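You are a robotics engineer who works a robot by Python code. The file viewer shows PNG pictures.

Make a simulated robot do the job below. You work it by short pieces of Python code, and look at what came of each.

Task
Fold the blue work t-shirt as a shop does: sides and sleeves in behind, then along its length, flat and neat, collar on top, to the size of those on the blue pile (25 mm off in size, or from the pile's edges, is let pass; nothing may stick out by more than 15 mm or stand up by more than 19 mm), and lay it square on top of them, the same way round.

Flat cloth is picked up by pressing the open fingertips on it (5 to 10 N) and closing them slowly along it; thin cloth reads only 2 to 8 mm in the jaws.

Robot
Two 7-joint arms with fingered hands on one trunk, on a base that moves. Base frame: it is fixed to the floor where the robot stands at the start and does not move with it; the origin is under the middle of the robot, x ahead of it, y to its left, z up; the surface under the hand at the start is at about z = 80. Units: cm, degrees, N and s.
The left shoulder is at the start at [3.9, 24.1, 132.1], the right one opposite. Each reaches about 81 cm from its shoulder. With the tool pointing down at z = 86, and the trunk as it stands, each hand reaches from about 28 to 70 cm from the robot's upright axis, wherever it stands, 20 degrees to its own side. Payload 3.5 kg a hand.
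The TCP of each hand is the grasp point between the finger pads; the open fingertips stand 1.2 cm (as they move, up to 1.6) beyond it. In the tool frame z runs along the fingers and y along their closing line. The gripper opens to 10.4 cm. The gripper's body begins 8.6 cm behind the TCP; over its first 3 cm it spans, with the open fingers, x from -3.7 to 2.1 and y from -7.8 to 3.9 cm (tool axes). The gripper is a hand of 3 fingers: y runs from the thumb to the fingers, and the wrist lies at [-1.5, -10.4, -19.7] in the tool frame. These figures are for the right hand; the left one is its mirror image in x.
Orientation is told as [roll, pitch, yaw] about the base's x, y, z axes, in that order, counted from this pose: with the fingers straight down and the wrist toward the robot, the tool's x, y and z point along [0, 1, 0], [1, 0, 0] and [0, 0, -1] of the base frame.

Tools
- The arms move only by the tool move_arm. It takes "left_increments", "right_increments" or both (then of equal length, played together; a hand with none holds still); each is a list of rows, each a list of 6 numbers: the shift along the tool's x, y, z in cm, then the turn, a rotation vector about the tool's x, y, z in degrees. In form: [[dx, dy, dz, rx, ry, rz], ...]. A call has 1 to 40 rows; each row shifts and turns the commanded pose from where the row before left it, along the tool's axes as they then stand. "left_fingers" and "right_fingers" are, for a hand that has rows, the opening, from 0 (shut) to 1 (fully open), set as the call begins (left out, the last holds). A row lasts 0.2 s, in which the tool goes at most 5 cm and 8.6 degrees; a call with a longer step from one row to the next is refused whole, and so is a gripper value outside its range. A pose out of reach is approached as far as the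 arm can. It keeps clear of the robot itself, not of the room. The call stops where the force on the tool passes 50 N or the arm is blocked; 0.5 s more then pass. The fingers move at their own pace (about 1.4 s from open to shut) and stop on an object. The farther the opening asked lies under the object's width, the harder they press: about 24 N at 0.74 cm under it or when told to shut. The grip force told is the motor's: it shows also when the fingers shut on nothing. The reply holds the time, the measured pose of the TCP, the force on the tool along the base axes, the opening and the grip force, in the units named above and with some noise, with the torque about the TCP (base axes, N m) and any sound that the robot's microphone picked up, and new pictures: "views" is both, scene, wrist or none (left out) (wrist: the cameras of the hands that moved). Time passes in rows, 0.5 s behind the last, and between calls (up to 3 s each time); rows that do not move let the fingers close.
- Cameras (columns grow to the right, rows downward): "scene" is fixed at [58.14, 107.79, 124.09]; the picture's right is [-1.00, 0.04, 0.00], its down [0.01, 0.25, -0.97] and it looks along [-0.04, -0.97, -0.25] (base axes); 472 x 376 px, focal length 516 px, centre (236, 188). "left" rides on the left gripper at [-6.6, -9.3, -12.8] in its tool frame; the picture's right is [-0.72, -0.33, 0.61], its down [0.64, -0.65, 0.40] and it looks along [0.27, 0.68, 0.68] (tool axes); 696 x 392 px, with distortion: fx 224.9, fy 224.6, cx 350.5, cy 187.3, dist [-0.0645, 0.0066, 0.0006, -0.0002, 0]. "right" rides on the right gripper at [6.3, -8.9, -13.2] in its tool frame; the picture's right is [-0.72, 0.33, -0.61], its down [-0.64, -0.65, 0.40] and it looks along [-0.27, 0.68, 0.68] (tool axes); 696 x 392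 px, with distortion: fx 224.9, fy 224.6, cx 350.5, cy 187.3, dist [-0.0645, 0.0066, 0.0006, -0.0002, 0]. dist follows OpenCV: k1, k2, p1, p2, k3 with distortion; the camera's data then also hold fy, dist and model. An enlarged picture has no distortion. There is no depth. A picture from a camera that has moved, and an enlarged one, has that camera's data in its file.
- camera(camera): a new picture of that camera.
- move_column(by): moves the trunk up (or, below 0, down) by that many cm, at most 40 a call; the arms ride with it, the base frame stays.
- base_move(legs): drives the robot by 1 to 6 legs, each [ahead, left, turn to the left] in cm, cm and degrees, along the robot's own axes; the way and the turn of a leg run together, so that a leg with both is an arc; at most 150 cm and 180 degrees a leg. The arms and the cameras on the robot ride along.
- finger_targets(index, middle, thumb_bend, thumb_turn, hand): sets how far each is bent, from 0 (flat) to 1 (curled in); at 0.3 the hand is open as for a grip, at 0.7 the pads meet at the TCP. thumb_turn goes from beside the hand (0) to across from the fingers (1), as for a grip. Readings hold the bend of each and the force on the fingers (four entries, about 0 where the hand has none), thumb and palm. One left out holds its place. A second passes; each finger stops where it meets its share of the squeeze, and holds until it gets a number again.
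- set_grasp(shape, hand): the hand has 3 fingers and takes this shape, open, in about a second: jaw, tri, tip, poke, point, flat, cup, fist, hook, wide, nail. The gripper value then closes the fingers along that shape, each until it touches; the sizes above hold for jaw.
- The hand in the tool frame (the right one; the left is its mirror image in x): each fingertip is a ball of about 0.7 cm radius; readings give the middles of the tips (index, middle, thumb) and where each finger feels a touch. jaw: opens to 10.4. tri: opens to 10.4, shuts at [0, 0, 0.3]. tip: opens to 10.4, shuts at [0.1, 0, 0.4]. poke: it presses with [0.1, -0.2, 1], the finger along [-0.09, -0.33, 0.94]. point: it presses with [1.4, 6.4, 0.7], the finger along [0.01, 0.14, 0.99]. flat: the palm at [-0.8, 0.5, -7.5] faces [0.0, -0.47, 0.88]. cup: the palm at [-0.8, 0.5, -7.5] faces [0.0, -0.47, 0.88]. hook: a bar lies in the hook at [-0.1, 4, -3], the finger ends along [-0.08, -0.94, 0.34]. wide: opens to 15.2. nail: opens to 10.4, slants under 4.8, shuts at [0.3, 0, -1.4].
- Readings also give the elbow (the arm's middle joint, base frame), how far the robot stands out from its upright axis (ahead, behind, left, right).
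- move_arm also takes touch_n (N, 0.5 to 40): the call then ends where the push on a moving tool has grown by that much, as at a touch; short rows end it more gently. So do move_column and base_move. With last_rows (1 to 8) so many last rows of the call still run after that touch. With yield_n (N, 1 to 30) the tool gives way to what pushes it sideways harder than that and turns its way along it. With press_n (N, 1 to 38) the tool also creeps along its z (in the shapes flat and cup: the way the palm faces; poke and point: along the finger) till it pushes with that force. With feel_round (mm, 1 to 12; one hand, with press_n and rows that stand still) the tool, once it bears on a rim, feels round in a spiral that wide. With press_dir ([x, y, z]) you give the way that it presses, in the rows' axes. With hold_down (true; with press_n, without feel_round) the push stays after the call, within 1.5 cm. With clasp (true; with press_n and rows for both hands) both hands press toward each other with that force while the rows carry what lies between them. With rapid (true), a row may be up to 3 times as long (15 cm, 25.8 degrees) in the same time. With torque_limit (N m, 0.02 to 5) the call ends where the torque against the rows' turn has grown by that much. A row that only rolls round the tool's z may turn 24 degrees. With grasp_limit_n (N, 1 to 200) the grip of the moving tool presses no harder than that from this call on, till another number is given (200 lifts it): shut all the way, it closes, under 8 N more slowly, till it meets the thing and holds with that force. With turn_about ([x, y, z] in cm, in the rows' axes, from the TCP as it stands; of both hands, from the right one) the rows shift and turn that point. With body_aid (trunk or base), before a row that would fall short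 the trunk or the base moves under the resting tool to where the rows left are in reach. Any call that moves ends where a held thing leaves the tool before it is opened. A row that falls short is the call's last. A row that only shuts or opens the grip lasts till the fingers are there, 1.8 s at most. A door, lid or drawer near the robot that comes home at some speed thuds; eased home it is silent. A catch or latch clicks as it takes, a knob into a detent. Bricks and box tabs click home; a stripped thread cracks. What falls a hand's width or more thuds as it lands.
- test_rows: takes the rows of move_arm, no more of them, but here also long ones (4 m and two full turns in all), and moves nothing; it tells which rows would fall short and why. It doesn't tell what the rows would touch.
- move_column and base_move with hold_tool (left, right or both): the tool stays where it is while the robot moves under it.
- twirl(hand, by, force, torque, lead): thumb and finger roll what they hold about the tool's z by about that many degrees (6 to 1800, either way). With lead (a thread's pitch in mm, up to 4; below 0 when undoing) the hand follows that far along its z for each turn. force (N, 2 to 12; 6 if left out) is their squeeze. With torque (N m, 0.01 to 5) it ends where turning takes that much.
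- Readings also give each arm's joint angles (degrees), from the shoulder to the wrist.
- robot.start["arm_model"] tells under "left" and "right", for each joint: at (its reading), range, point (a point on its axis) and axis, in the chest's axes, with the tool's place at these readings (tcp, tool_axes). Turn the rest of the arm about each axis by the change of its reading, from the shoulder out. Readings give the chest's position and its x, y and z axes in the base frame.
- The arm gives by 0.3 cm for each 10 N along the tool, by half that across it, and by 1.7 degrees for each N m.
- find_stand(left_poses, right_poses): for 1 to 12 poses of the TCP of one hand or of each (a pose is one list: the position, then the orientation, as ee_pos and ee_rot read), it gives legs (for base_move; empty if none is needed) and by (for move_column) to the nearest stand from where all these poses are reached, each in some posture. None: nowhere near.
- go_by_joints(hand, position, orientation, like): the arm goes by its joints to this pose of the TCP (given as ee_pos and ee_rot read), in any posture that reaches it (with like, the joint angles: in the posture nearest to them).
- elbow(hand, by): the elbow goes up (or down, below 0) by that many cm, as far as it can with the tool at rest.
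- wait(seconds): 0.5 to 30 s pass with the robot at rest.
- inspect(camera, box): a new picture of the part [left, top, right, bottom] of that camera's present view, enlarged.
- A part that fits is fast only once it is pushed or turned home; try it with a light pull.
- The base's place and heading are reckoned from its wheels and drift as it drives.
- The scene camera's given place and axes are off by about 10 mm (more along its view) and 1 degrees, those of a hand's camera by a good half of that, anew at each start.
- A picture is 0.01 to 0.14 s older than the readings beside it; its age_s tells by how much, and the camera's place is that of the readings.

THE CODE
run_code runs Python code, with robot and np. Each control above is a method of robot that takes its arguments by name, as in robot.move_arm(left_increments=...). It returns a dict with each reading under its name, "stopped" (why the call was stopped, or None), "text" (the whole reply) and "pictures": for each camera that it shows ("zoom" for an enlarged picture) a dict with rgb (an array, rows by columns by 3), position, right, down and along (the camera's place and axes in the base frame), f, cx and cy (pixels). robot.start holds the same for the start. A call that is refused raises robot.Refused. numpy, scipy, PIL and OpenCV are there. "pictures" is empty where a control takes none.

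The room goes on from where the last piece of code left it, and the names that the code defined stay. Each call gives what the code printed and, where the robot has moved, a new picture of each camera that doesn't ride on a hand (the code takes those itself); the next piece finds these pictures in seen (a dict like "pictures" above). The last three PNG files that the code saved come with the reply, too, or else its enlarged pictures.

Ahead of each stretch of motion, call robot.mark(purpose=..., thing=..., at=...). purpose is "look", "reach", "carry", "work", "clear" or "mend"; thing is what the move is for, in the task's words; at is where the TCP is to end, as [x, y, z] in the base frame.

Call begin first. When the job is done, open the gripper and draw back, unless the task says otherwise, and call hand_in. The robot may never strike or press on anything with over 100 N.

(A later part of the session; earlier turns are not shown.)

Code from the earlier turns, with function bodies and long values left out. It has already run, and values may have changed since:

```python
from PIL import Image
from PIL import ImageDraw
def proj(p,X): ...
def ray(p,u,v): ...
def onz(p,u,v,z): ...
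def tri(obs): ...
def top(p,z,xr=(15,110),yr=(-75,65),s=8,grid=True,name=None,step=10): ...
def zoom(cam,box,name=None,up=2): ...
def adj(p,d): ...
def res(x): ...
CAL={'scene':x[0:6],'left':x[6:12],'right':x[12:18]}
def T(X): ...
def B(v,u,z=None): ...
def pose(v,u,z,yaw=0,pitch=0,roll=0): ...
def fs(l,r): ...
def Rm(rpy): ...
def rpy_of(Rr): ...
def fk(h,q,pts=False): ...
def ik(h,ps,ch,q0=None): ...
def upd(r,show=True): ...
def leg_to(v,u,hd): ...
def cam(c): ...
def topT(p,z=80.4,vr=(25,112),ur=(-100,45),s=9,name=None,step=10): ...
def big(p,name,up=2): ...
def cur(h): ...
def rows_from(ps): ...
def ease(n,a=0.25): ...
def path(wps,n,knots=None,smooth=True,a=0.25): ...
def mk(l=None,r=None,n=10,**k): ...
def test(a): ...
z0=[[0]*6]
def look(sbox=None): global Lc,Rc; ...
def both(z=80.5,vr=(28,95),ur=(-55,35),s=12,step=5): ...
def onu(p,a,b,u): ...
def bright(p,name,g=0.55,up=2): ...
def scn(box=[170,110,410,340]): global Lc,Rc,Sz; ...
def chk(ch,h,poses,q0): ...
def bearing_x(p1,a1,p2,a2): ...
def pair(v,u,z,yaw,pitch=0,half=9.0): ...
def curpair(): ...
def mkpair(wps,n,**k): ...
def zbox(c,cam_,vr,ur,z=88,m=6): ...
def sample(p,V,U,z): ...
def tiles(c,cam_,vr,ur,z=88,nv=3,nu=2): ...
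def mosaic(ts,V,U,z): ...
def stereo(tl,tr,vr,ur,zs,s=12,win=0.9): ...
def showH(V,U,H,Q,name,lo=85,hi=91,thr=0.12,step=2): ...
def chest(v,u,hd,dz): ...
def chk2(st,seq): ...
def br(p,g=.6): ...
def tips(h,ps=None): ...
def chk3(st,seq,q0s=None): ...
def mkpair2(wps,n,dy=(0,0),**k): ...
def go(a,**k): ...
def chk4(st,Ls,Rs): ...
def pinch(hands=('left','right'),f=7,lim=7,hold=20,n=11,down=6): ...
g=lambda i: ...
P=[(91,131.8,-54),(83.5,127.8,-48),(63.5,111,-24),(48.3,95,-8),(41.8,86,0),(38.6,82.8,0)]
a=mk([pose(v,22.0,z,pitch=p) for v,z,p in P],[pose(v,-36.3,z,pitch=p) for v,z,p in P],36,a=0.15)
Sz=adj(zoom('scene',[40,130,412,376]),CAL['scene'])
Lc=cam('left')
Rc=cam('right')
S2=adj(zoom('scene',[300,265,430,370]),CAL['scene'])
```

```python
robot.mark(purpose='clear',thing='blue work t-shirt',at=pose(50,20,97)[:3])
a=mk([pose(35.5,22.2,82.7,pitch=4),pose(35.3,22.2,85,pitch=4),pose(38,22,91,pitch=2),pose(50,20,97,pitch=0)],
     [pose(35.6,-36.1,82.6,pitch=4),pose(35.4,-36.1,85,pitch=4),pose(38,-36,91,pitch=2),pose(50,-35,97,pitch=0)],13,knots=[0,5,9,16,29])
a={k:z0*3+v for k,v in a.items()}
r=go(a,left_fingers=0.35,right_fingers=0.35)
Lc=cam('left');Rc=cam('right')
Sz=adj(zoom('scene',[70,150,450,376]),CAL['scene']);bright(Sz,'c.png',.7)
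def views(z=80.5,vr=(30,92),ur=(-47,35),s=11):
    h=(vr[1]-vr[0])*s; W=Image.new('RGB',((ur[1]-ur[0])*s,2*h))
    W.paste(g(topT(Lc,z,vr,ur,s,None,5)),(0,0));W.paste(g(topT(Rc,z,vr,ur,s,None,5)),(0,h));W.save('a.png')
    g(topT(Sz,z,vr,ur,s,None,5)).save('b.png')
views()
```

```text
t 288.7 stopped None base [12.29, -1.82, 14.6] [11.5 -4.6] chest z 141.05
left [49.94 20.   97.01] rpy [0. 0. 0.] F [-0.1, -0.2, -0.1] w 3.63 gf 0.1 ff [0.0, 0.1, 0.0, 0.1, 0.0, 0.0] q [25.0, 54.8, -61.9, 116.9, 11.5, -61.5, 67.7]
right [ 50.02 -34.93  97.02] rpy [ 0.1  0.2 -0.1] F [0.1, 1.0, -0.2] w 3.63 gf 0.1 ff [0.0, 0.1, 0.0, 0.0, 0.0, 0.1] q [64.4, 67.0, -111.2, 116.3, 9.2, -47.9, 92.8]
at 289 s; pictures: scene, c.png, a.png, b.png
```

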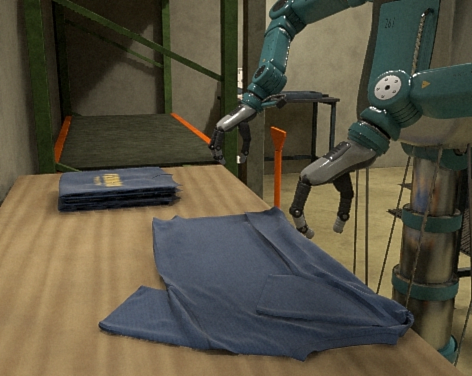

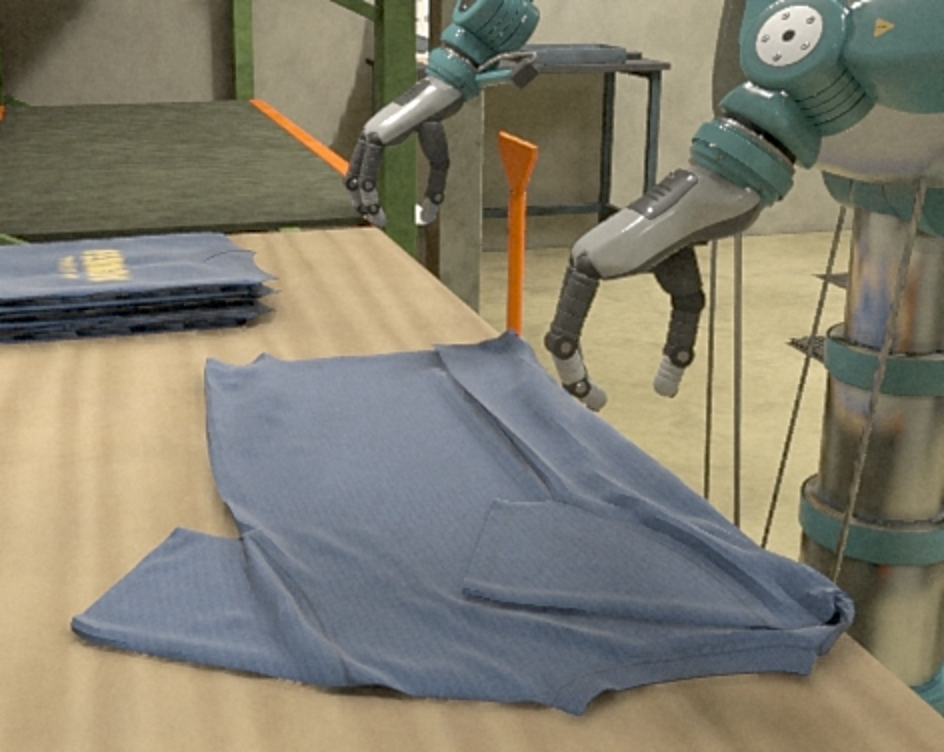

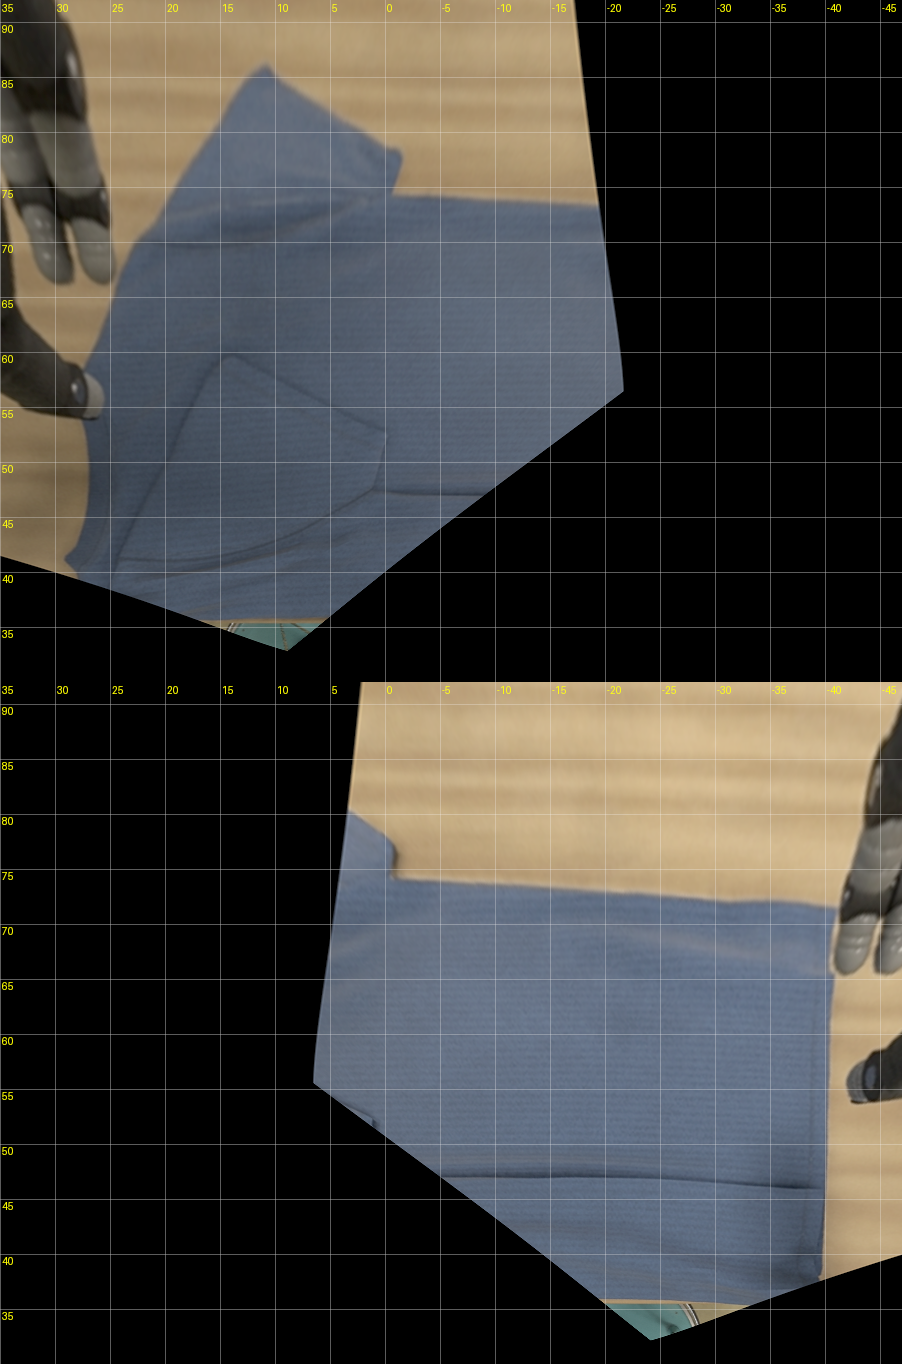

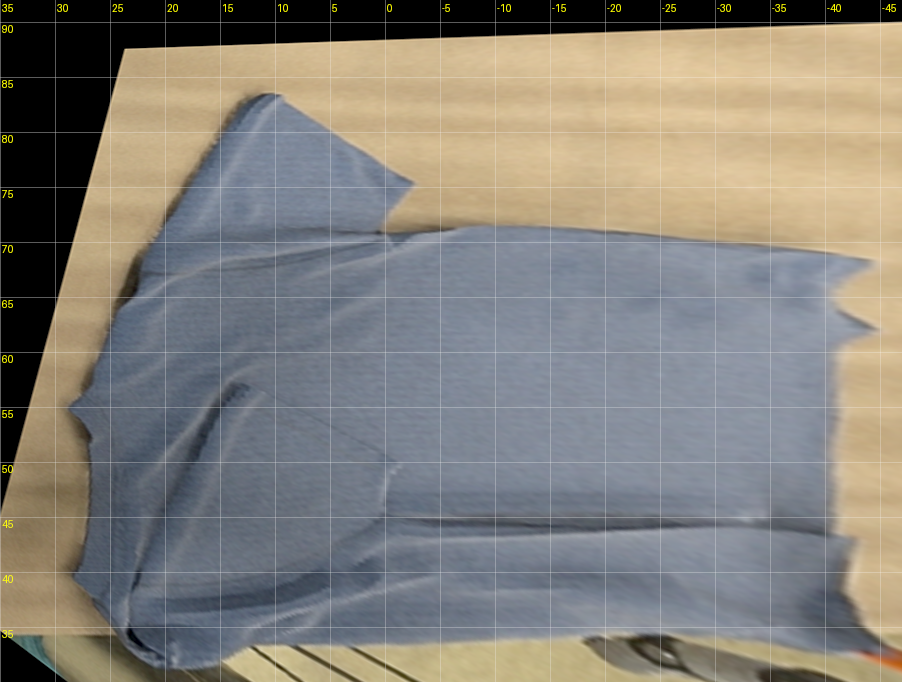

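```python
for dz in (-6,-10,-14):
    chk4((11.5,-4.6,0,dz),[pose(83.8,11,81.3,0,-5),pose(76,11,97,0,-12),pose(63,11,101,0,-10),pose(50,11,96,0,0),pose(44,11,88,0,8),pose(42.5,11,83,0,10)],
                      [pose(69.5,-37.5,81.3,0,0),pose(62,-37.5,89,0,0),pose(55,-37.5,83,0,0)])
z1=adj(zoom('left',[270,20,470,180]),CAL['left']);z2=adj(zoom('right',[300,50,460,190]),CAL['right'])
W=Image.new('RGB',(1400,700))
W.paste(g(topT(z1,80.5,(68,92),(-4,24),25,None,2)),(0,0));W.paste(g(topT(z2,80.5,(54,78),(-48,-20),25,None,2)),(700,0));W.save('a.png')
S2=adj(zoom('scene',[135,195,215,255]),CAL['scene']);bright(S2,'c.png',.6)
```

```text
(11.5, -4.6, 0, -6) left [(2.8, 11, -26, [44, 16, 113]), (0.0, 83, -70, [38, 23, 105]), (0.0, 119, -94, [32, 26, 101]), (0.0, 138, -105, [25, 29, 99]), (0.0, 136, -97, [18, 31, 98]), (0.0, 130, -88, [16, 31, 98])]
   (11.5, -4.6, 0, -6) right [(0.0, 71, -50, [32, -44, 105]), (0.0, 103, -65, [26, -50, 107]), (0.0, 110, -56, [20, -51, 106])]
   (11.5, -4.6, 0, -10) left [(0.4, 11, -32, [45, 16, 111]), (0.0, 89, -78, [39, 21, 100]), (0.0, 123, -103, [35, 23, 97]), (0.1, 142, -113, [31, 33, 98]), (0.1, 142, -105, [25, 35, 97]), (0.0, 138, -96, [22, 36, 97])]
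   (11.5, -4.6, 0, -10) right [(0.0, 81, -58, [32, -46, 101]), (0.0, 110, -71, [27, -51, 104]), (0.0, 118, -61, [20, -53, 104])]
   (11.5, -4.6, 0, -14) left [(0.0, 40, -49, [45, 20, 103]), (0.0, 94, -83, [42, 27, 100]), (0.0, 126, -109, [40, 29, 98]), (1.5, 142, -113, [39, 37, 103]), (2.5, 142, -102, [37, 39, 103]), (0.9, 142, -97, [34, 40, 102])]
   (11.5, -4.6, 0, -14) right [(0.0, 90, -65, [32, -47, 98]), (0.0, 115, -78, [28, -52, 101]), (0.0, 125, -68, [21, -53, 101])]
at 289 s; pictures: a.png, c.png
```

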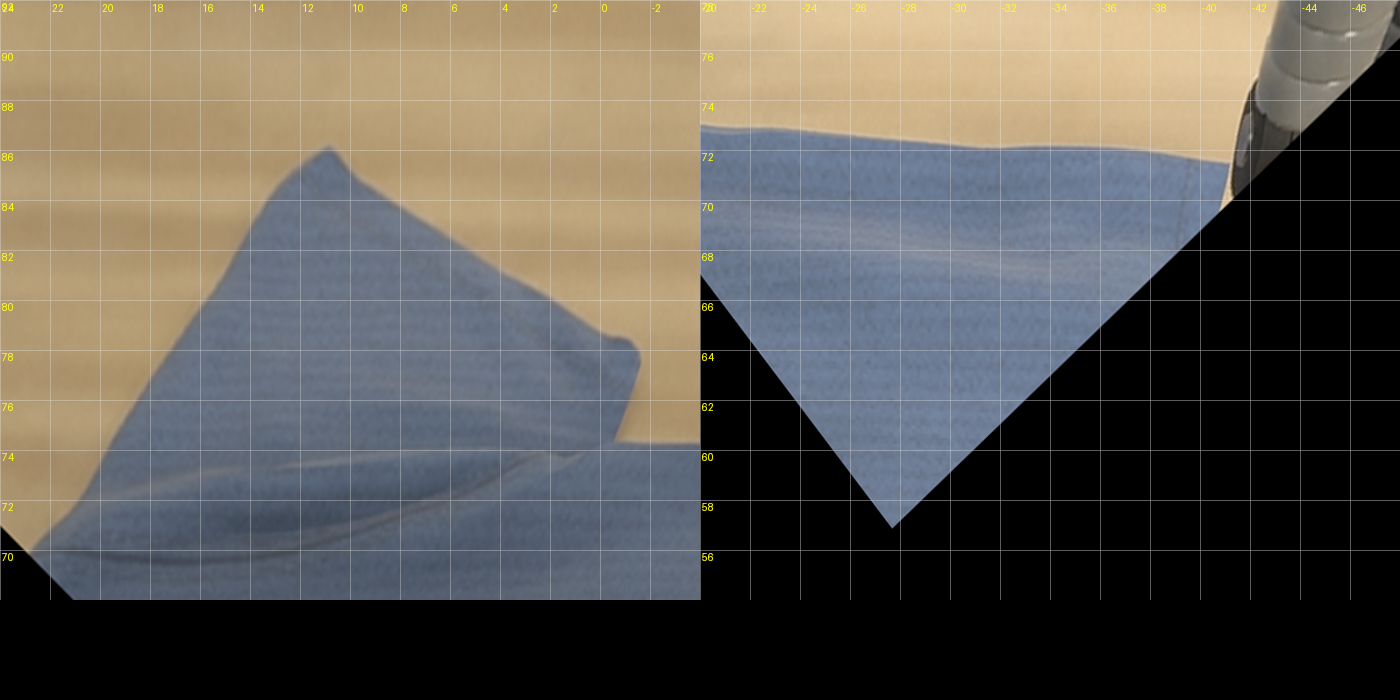

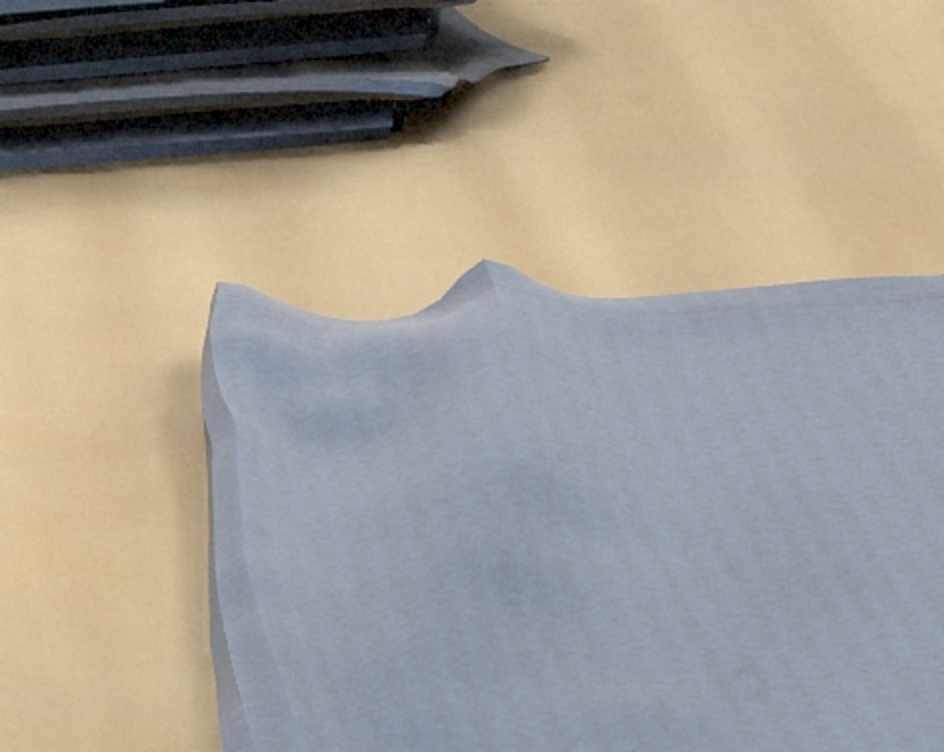

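```python
robot.mark(purpose='reach',thing='blue work t-shirt: second sleeve tip and hem corner',at=pose(83.7,11,81.4)[:3])
r=go(mk([pose(72,13,104,pitch=-5)],[pose(62,-37,104,pitch=-2)],8),left_fingers=0.3,right_fingers=0.3)
r=upd(robot.move_column(by=-17))
r=upd(robot.base_move(legs=[[5,0,0]]))
Lc=cam('left');Rc=cam('right')
W=Image.new('RGB',(1400,700))
W.paste(g(topT(Lc,80.5,(68,92),(-4,24),25,None,2)),(0,0));W.paste(g(topT(Rc,80.5,(54,78),(-48,-20),25,None,2)),(700,0));W.save('a.png')
```

```text
t 290.8 stopped None base [12.29, -1.82, 14.6] [11.5 -4.6] chest z 140.96
left [ 72.05  13.02 103.99] rpy [-0.1 -4.8 -0.1] F [0.0, 0.0, -0.4] w 3.22 gf 0.0 ff [0.1, 0.0, 0.0, 0.0, 0.0, 0.0] q [53.6, 25.4, -61.6, 74.2, 25.6, -58.4, 48.0]
right [ 62.02 -37.   104.1 ] rpy [-0.1 -1.9  0.3] F [0.0, 0.7, -0.4] w 3.29 gf 0.2 ff [0.0, 0.0, 0.0, 0.0, 0.0, 0.1] q [81.3, 61.4, -110.9, 101.2, 35.9, -40.6, 72.2]
t 293.5 stopped None base [12.28, -1.82, 14.6] [11.5 -4.6] chest z 124.05
left [72.   13.01 87.05] rpy [-0.2 -5.  -0.1] F [0.5, 0.0, -0.2] w 3.22 gf 0.1 ff [0.1, 0.1, 0.0, 0.0, 0.0, 0.0] q [41.4, 18.3, -36.0, 84.0, 12.4, -67.7, 33.2]
right [ 61.98 -36.99  87.06] rpy [-0.2 -1.9  0.2] F [0.2, 0.5, 0.0] w 3.29 gf 0.0 ff [0.0, 0.0, 0.0, 0.0, 0.0, 0.1] q [45.6, 64.5, -61.9, 108.1, 33.5, -52.5, 55.3]
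t 294.9 stopped None base [17.22, -0.39, 14.6] [16.7 -4.4] chest z 124.04
left [76.86 13.02 87.02] rpy [-0.2 -5.  -0.2] F [0.0, -0.3, 0.2] w 3.22 gf 0.0 ff [0.1, 0.0, 0.0, 0.0, 0.0, 0.0] q [41.4, 18.3, -36.1, 84.0, 12.4, -67.7, 33.2]
right [ 66.85 -36.97  87.05] rpy [-0.2 -2.1  0.2] F [0.3, 0.5, -0.4] w 3.29 gf 0.0 ff [0.1, 0.0, 0.0, 0.0, 0.0, 0.1] q [45.6, 64.5, -62.0, 108.0, 33.2, -52.3, 55.5]
at 295 s; pictures: scene, a.png
```

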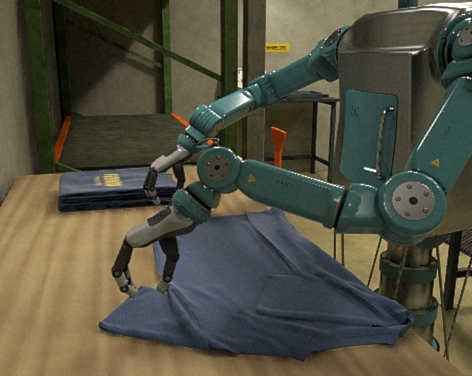

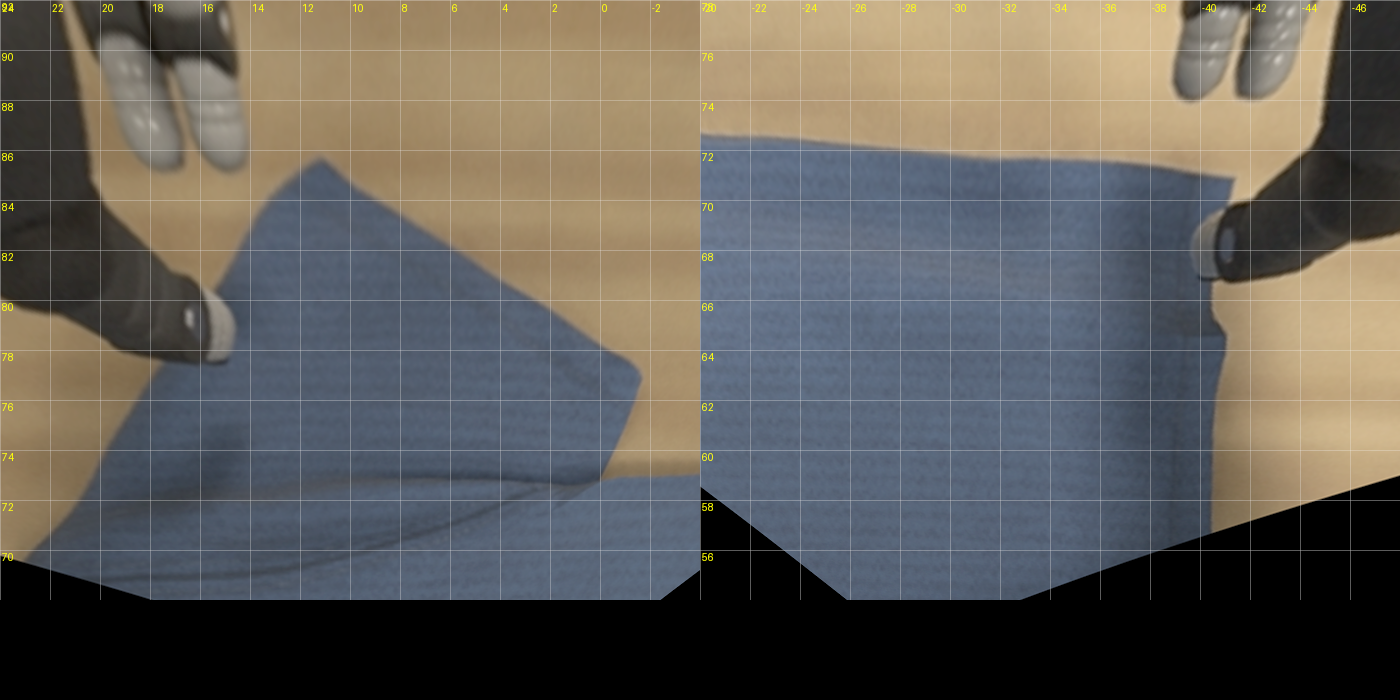

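```python
a=mk([pose(82,11.2,85.5,pitch=-2),pose(82.9,10.8,82.6,pitch=-1)],[pose(68.9,-37.9,85.5,yaw=-3),pose(69.3,-38.1,82.6,yaw=-4)],6)
r=go(a)
if r: pinch(f=6,hold=14,n=8)
Sz=adj(zoom('scene',[70,150,450,376]),CAL['scene']);bright(Sz,'c.png',.7)
Lc=cam('left');Rc=cam('right');bright(Lc,'a.png',.6);bright(Rc,'b.png',.6)
```

```text
t 296.7 stopped None base [17.24, -0.39, 14.6] [16.7 -4.4] chest z 124.04
left [82.94 10.78 82.58] rpy [ 0.1 -1.2 -0.2] F [0.0, -0.2, 0.1] w 3.22 gf 0.1 ff [0.0, 0.0, 0.1, 0.0, 0.0, 0.0] q [54.1, 5.7, -37.4, 48.2, 14.0, -53.2, 27.1]
right [ 69.32 -38.1   82.56] rpy [ 0.   0.1 -4.1] F [1.0, 0.2, -0.4] w 3.29 gf 0.1 ff [0.0, 0.0, 0.0, 0.0, 0.1, 0.0] q [45.1, 57.3, -62.4, 95.2, 32.7, -50.0, 54.2]
pressed [(array([82.98, 10.77, 81.29]), [0.2, -0.1, 4.6]), (array([ 69.28, -38.11,  81.33]), [-1.0, -0.2, 4.2])]
t 303.2 stopped None base [17.24, -0.39, 14.6] [16.7 -4.4] chest z 124.04
left [83.02 10.73 81.16] rpy [ 0.  -1.3 -0.2] F [-0.8, -0.9, 6.4] w 0.52 gf 14.0 ff [0.0, 0.0, 0.0, 0.0, 0.0, 0.1] q [54.5, 4.3, -37.4, 43.3, 13.7, -49.4, 26.7]
right [ 69.29 -38.02  81.37] rpy [ 0.1  0.1 -4.2] F [-1.0, 0.7, 4.8] w 0.0 gf 14.3 ff [0.0, 0.0, 0.0, 0.0, 0.0, 0.0] q [44.0, 56.1, -62.4, 93.3, 31.4, -48.7, 54.5]
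at 303 s; pictures: scene, c.png, a.png, b.png
```

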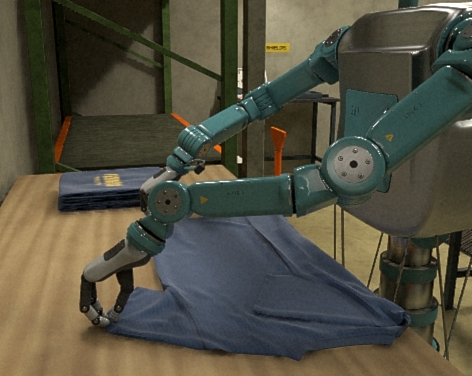

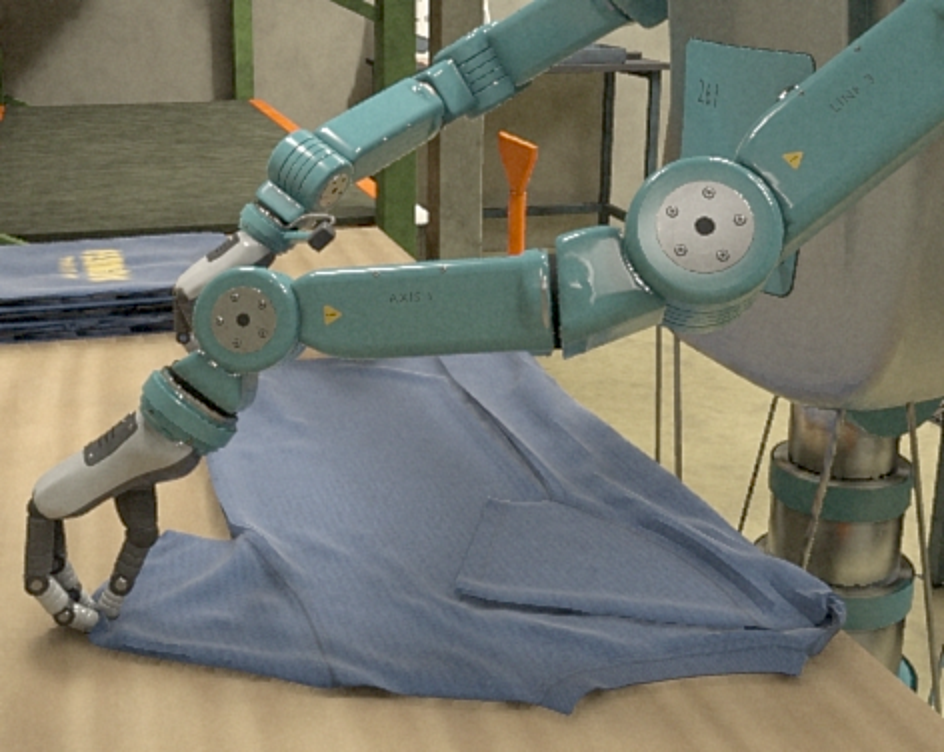

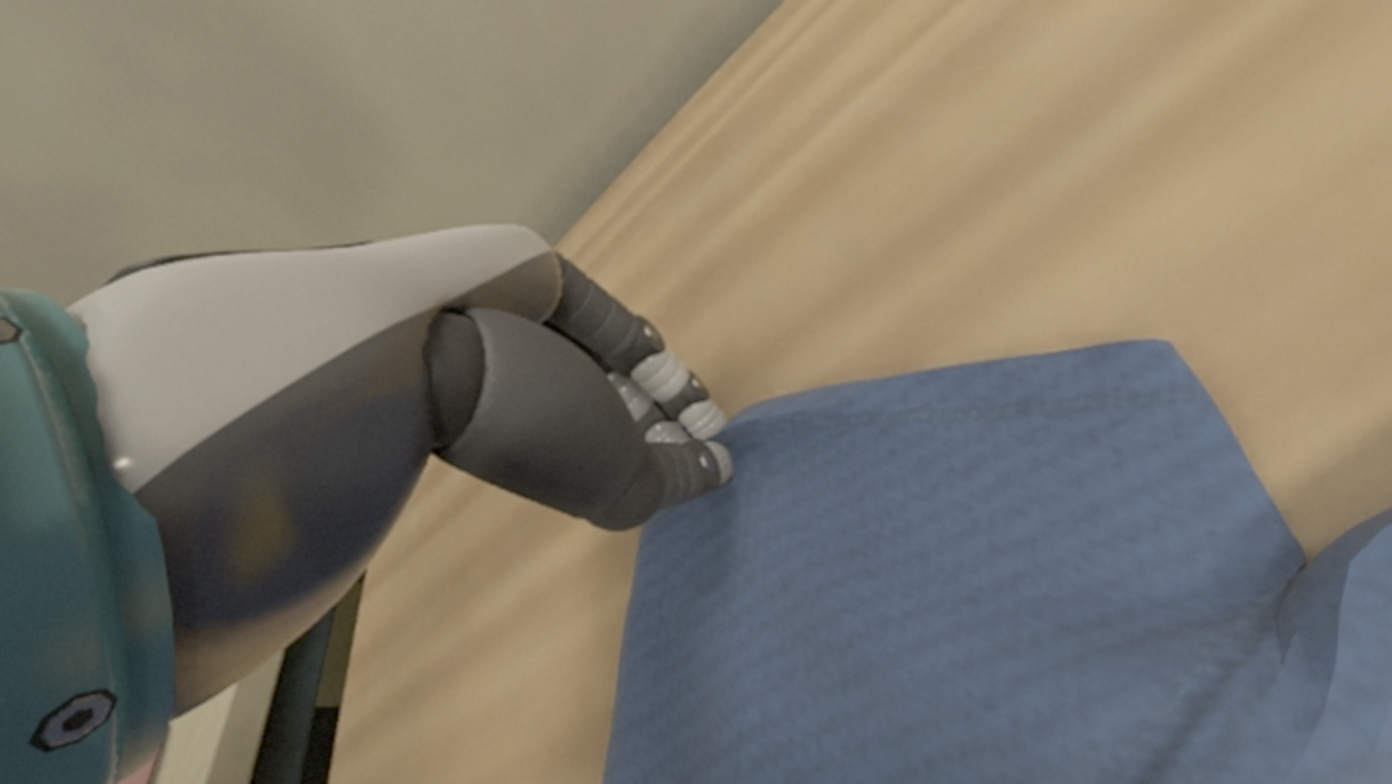

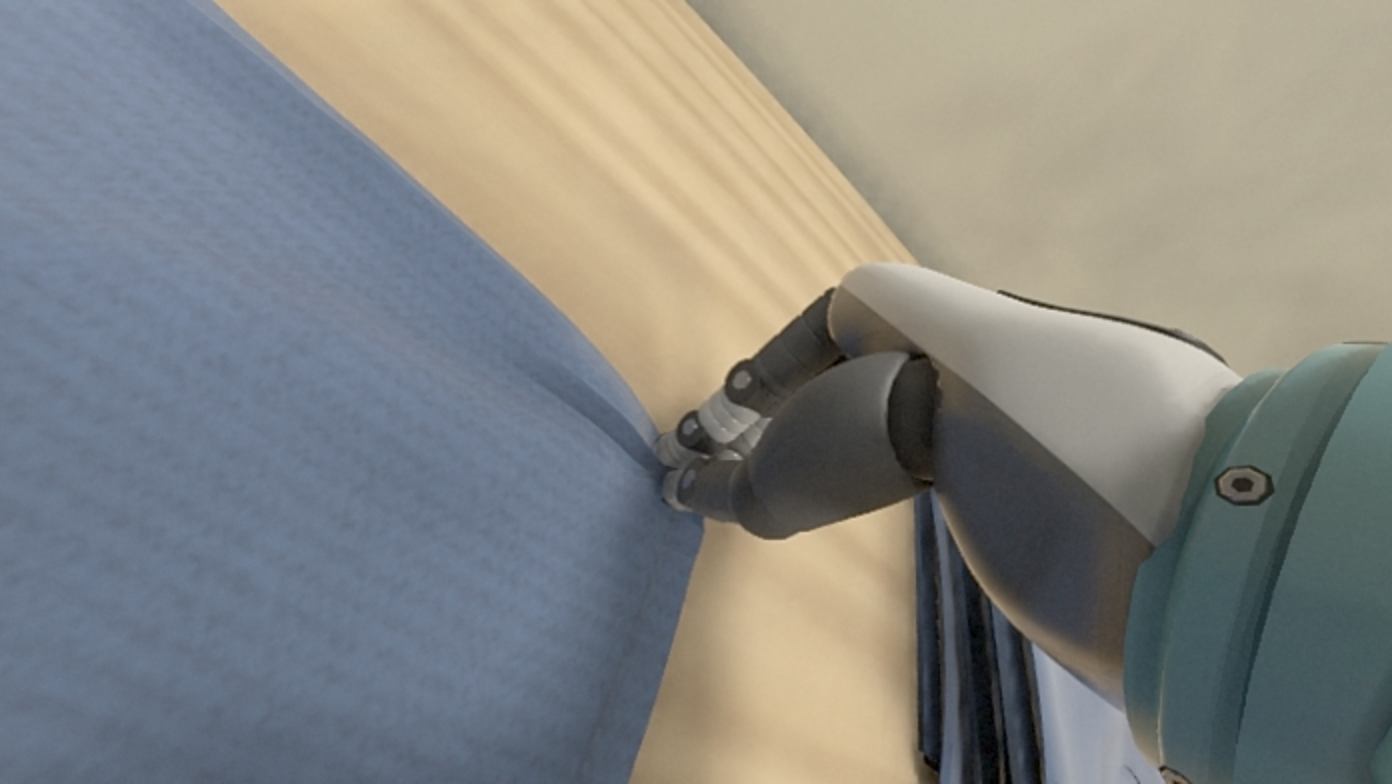

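```python
robot.mark(purpose='work',thing='blue work t-shirt: fold the second side and sleeve behind',at=pose(47,11,82.8)[:3])
a=mk([pose(83.4,10.8,83.5,pitch=-3),pose(85.3,10.8,86,pitch=-8)],[pose(69.8,-38.1,83,yaw=-4),pose(72,-38.1,84.5,yaw=-3)],6)
r=go(a)
Sz=adj(zoom('scene',[50,150,450,376]),CAL['scene']);bright(Sz,'c.png',.7)
Lc=cam('left');Rc=cam('right');bright(Lc,'a.png',.6);bright(Rc,'b.png',.6)
```

```text
t 304.8 stopped None base [17.24, -0.39, 14.6] [16.7 -4.4] chest z 124.03
left [85.26 10.93 85.7 ] rpy [ 0.1 -7.6  0.2] F [-0.4, 0.3, -0.5] w 0.18 gf 14.3 ff [0.1, 0.0, 0.0, 0.0, 0.0, 0.0] q [54.6, 6.3, -36.7, 51.1, 10.2, -50.9, 29.5]
right [ 72.03 -38.18  84.21] rpy [ 0.   0.2 -3.1] F [-0.7, 0.1, 0.0] w 0.0 gf 14.4 ff [0.1, 0.0, 0.0, 0.0, 0.0, 0.0] q [49.1, 54.7, -61.6, 90.3, 37.7, -50.8, 47.6]
at 305 s; pictures: scene, c.png, a.png, b.png
```

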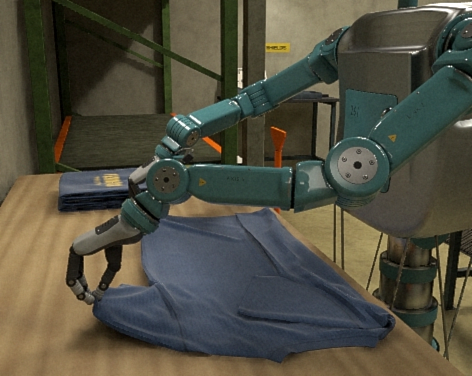

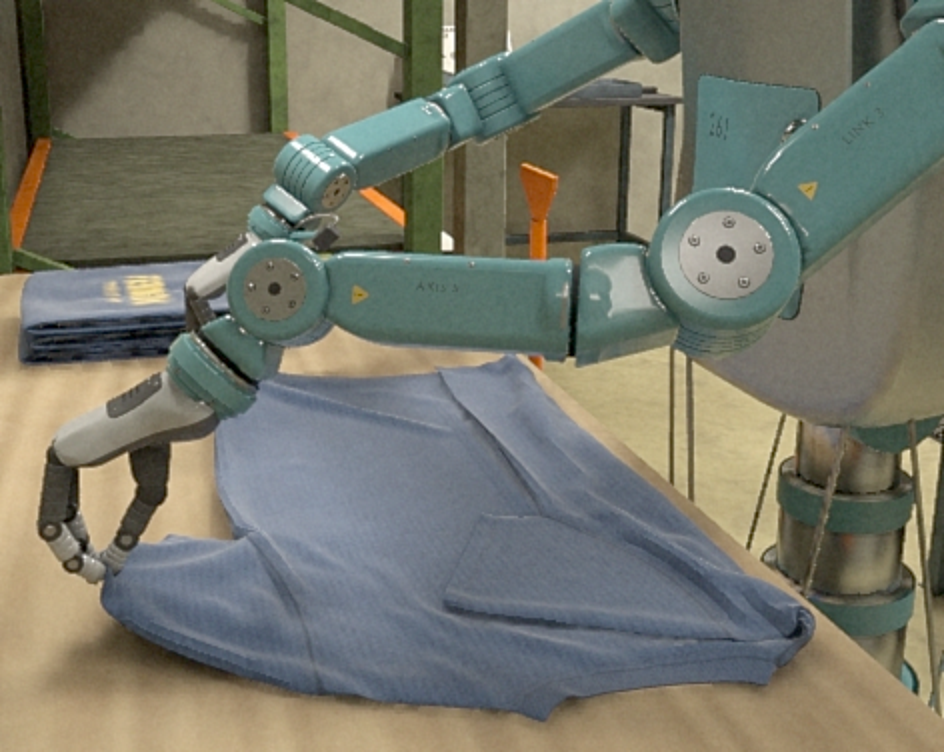

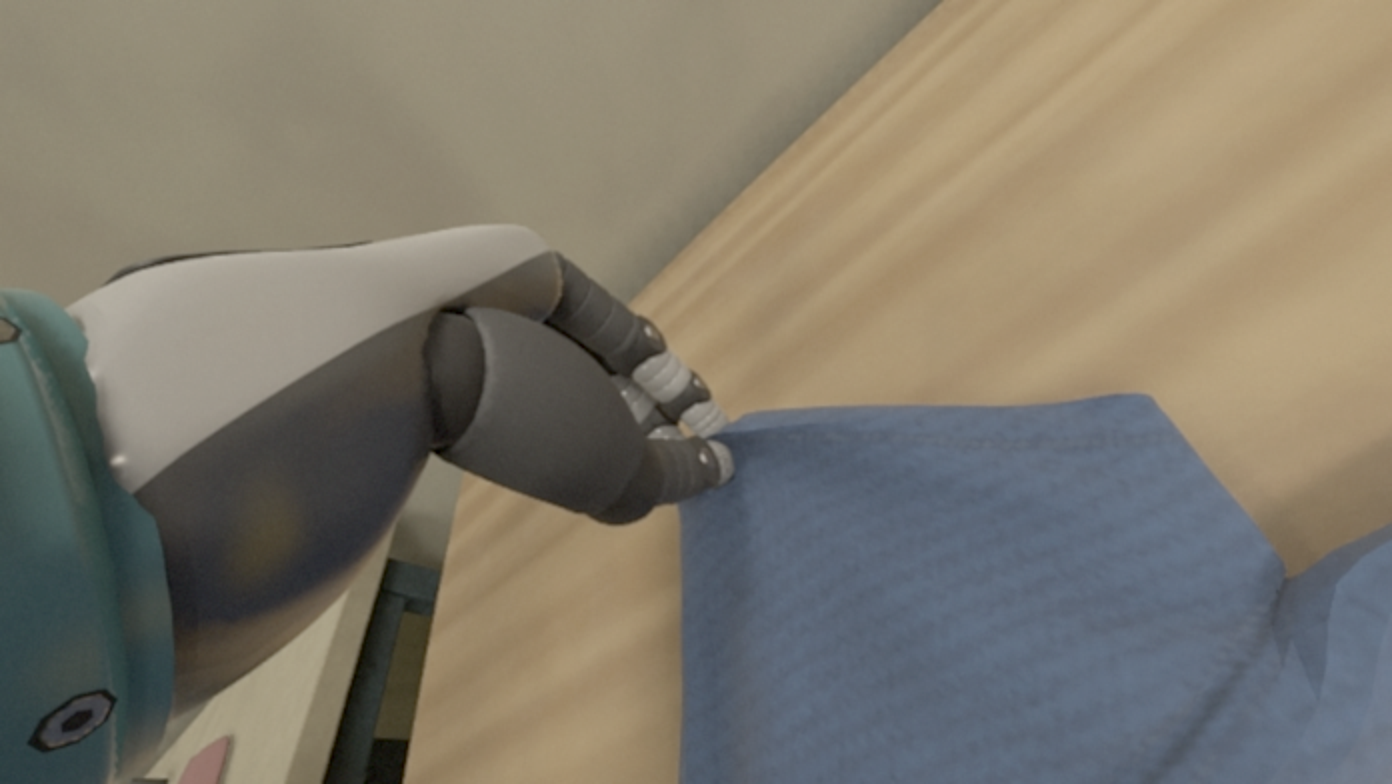

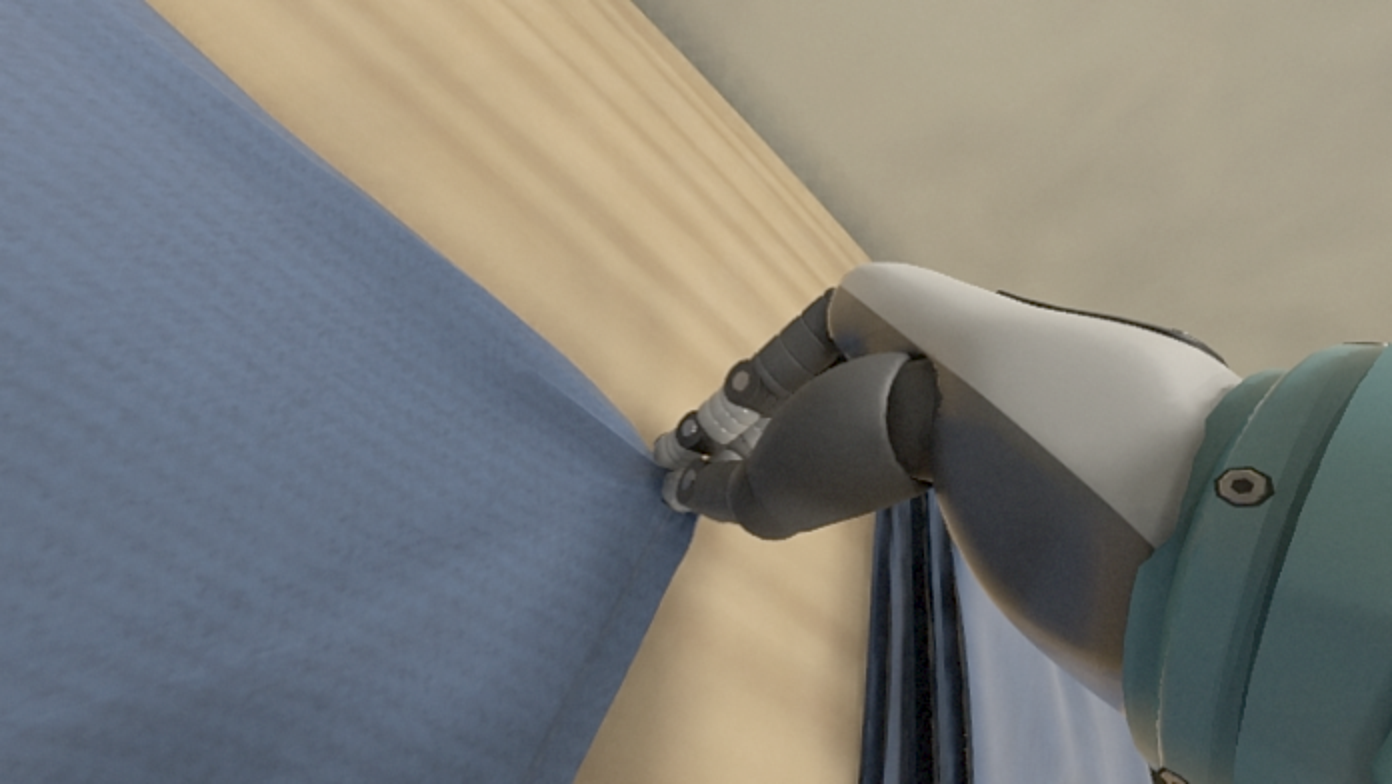

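```python
Sz=adj(zoom('scene',[70,170,430,376]),CAL['scene'])
g(topT(Sz,80.6,(30,92),(-47,35),16,None,5)).save('b.png')
S2=adj(zoom('scene',[60,265,130,320]),CAL['scene'])
im=br(S2,.7).resize((S2['rgb'].shape[1]*2,S2['rgb'].shape[0]*2)); d=ImageDraw.Draw(im)
for t in tips('left'):
    uv=proj(S2,B(*t)[None])[0]*2; d.ellipse([uv[0]-5,uv[1]-5,uv[0]+5,uv[1]+5],outline='red'); print(t,uv)
im.save('c.png')
```

```text
[86.  10.3 85.4] [283.28629378 465.30546425]
[85.7 12.  85.5] [306.92816914 519.47072894]
[84.7 10.9 85.4] [395.85929036 474.90240374]
at 305 s; pictures: b.png, c.png
```

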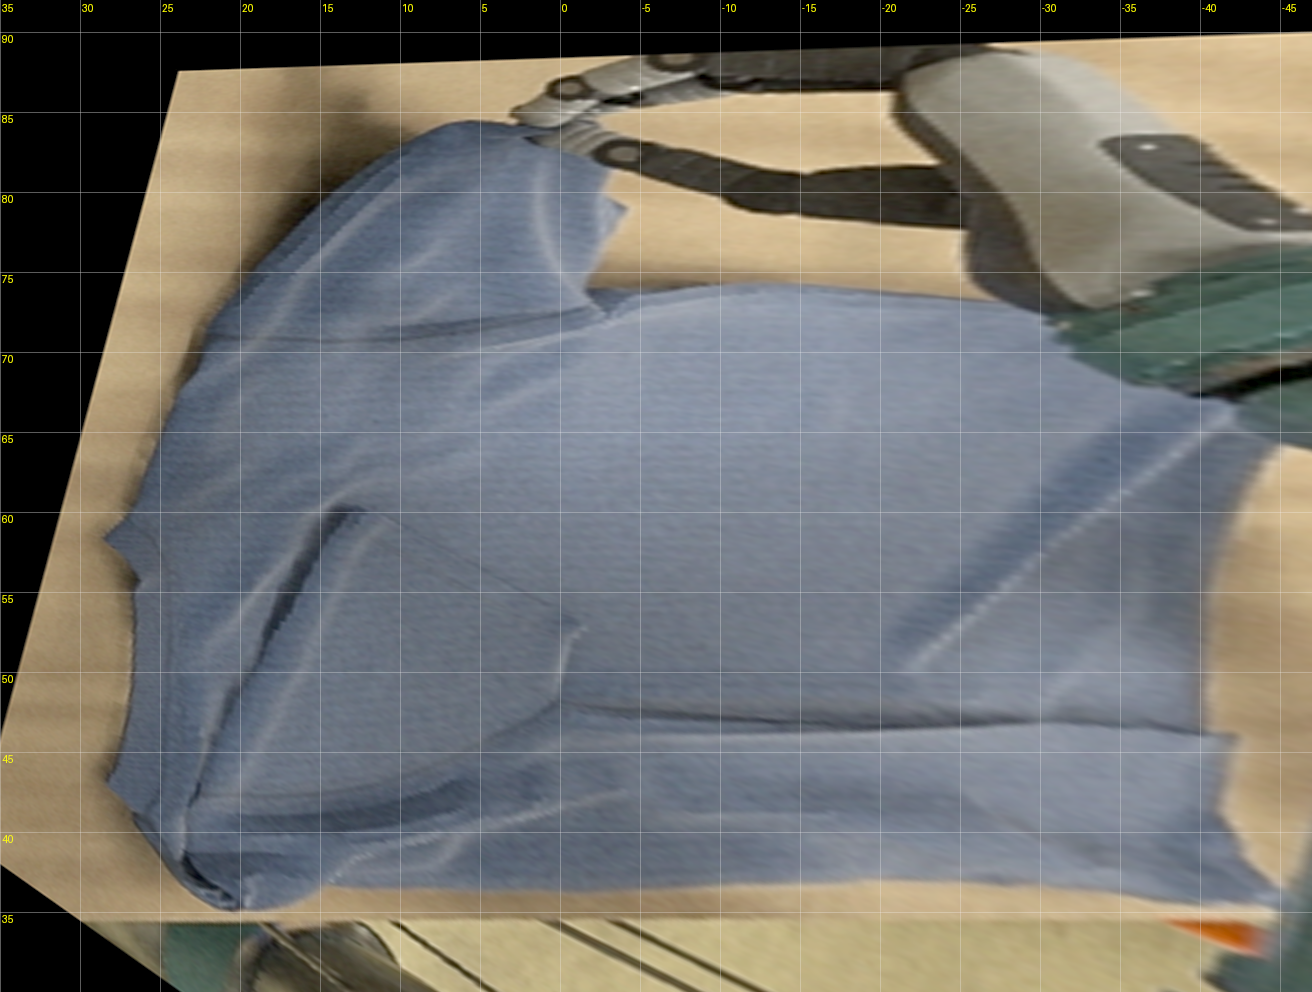

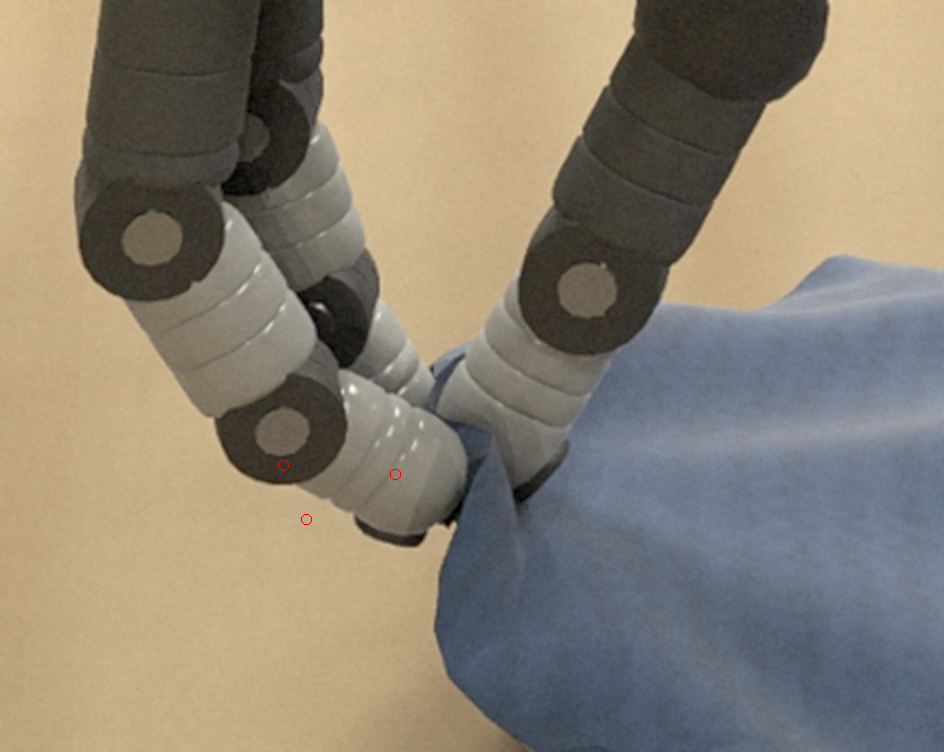

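```python
a=mk([pose(80.5,10.9,94,pitch=-8),pose(68.6,10.9,101.3,pitch=-8)],[pose(70.8,-38.1,86,yaw=-2),pose(68.4,-38.1,87.8,yaw=-1)],10,knots=[0,10,23])
r=go(a)
if r:
    r=upd(robot.base_move(legs=[[-7,0,0]]))
    Sz=adj(zoom('scene',[90,110,430,376]),CAL['scene']);bright(Sz,'c.png',.7)
```

```text
t 307.8 stopped None base [17.24, -0.39, 14.6] [16.7 -4.4] chest z 124.06
left [ 68.54  10.96 101.21] rpy [ 0.1 -8.1 -0.2] F [1.0, 0.2, -0.4] w 0.18 gf 13.8 ff [0.0, 0.0, 0.0, 0.0, 0.1, 0.0] q [42.4, 20.8, -32.6, 118.3, 13.3, -98.9, 37.5]
right [ 68.39 -38.07  87.8 ] rpy [-0.1  0.  -1.1] F [0.1, 0.7, -0.4] w 0.0 gf 14.1 ff [0.0, 0.1, 0.0, 0.1, 0.0, 0.0] q [47.6, 62.9, -60.0, 103.8, 39.0, -54.3, 50.1]
t 309.5 stopped None base [10.19, -2.66, 14.7] [ 9.3 -5. ] chest z 124.06
left [ 61.76  10.82 101.21] rpy [ 0.1 -8.1 -0.2] F [0.4, 0.0, -0.2] w 0.18 gf 14.0 ff [0.0, 0.0, 0.0, 0.1, 0.1, 0.0] q [42.5, 20.7, -32.7, 118.3, 13.3, -98.9, 37.5]
right [ 61.63 -38.16  87.74] rpy [-0.2 -0.3 -1. ] F [-0.7, 0.1, -0.4] w 0.0 gf 14.1 ff [0.0, 0.0, 0.0, 0.0, 0.1, 0.1] q [47.4, 62.9, -60.0, 103.8, 38.5, -54.1, 50.4]
at 310 s; pictures: scene, c.png
```

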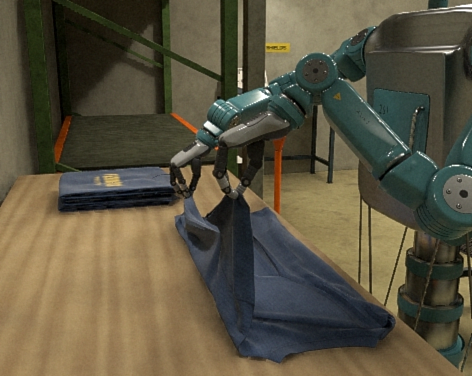

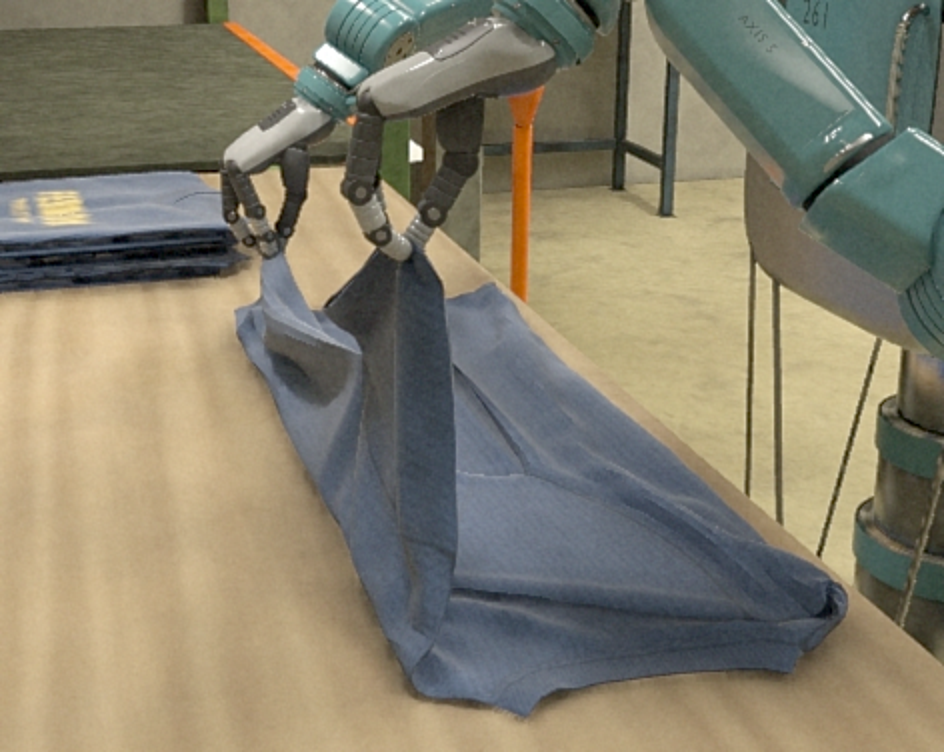

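```python
a=mk([pose(52,10.8,96.6,pitch=0),pose(46,10.8,88.5,pitch=8),pose(44.8,10.8,85,pitch=10)],[pose(59.6,-38.3,86,pitch=2),pose(58.3,-38.3,84.3,pitch=5),pose(58,-38.3,83.3,pitch=6)],14,knots=[0,11,21,25])
r=go(a)
Sz=adj(zoom('scene',[130,170,430,376]),CAL['scene']);bright(Sz,'c.png',.7)
Lc=cam('left');Rc=cam('right');views(81,(30,75),(-47,35),13)
```

```text
t 313.6 stopped None base [10.16, -2.67, 14.7] [ 9.3 -5. ] chest z 124.06
left [44.75 10.79 85.04] rpy [ 0.   9.9 -0.2] F [0.4, -0.2, 0.7] w 0.18 gf 14.3 ff [0.1, 0.0, 0.0, 0.0, 0.0, 0.1] q [13.5, 28.4, -38.7, 130.0, 8.6, -96.4, 46.1]
right [ 57.91 -38.35  83.33] rpy [-0.1  6.1  0. ] F [-0.3, 1.2, 0.0] w 0.0 gf 14.2 ff [0.1, 0.0, 0.1, 0.0, 0.0, 0.1] q [43.8, 63.1, -62.1, 102.6, 40.7, -53.0, 48.6]
at 314 s; pictures: scene, c.png, a.png, b.png
```

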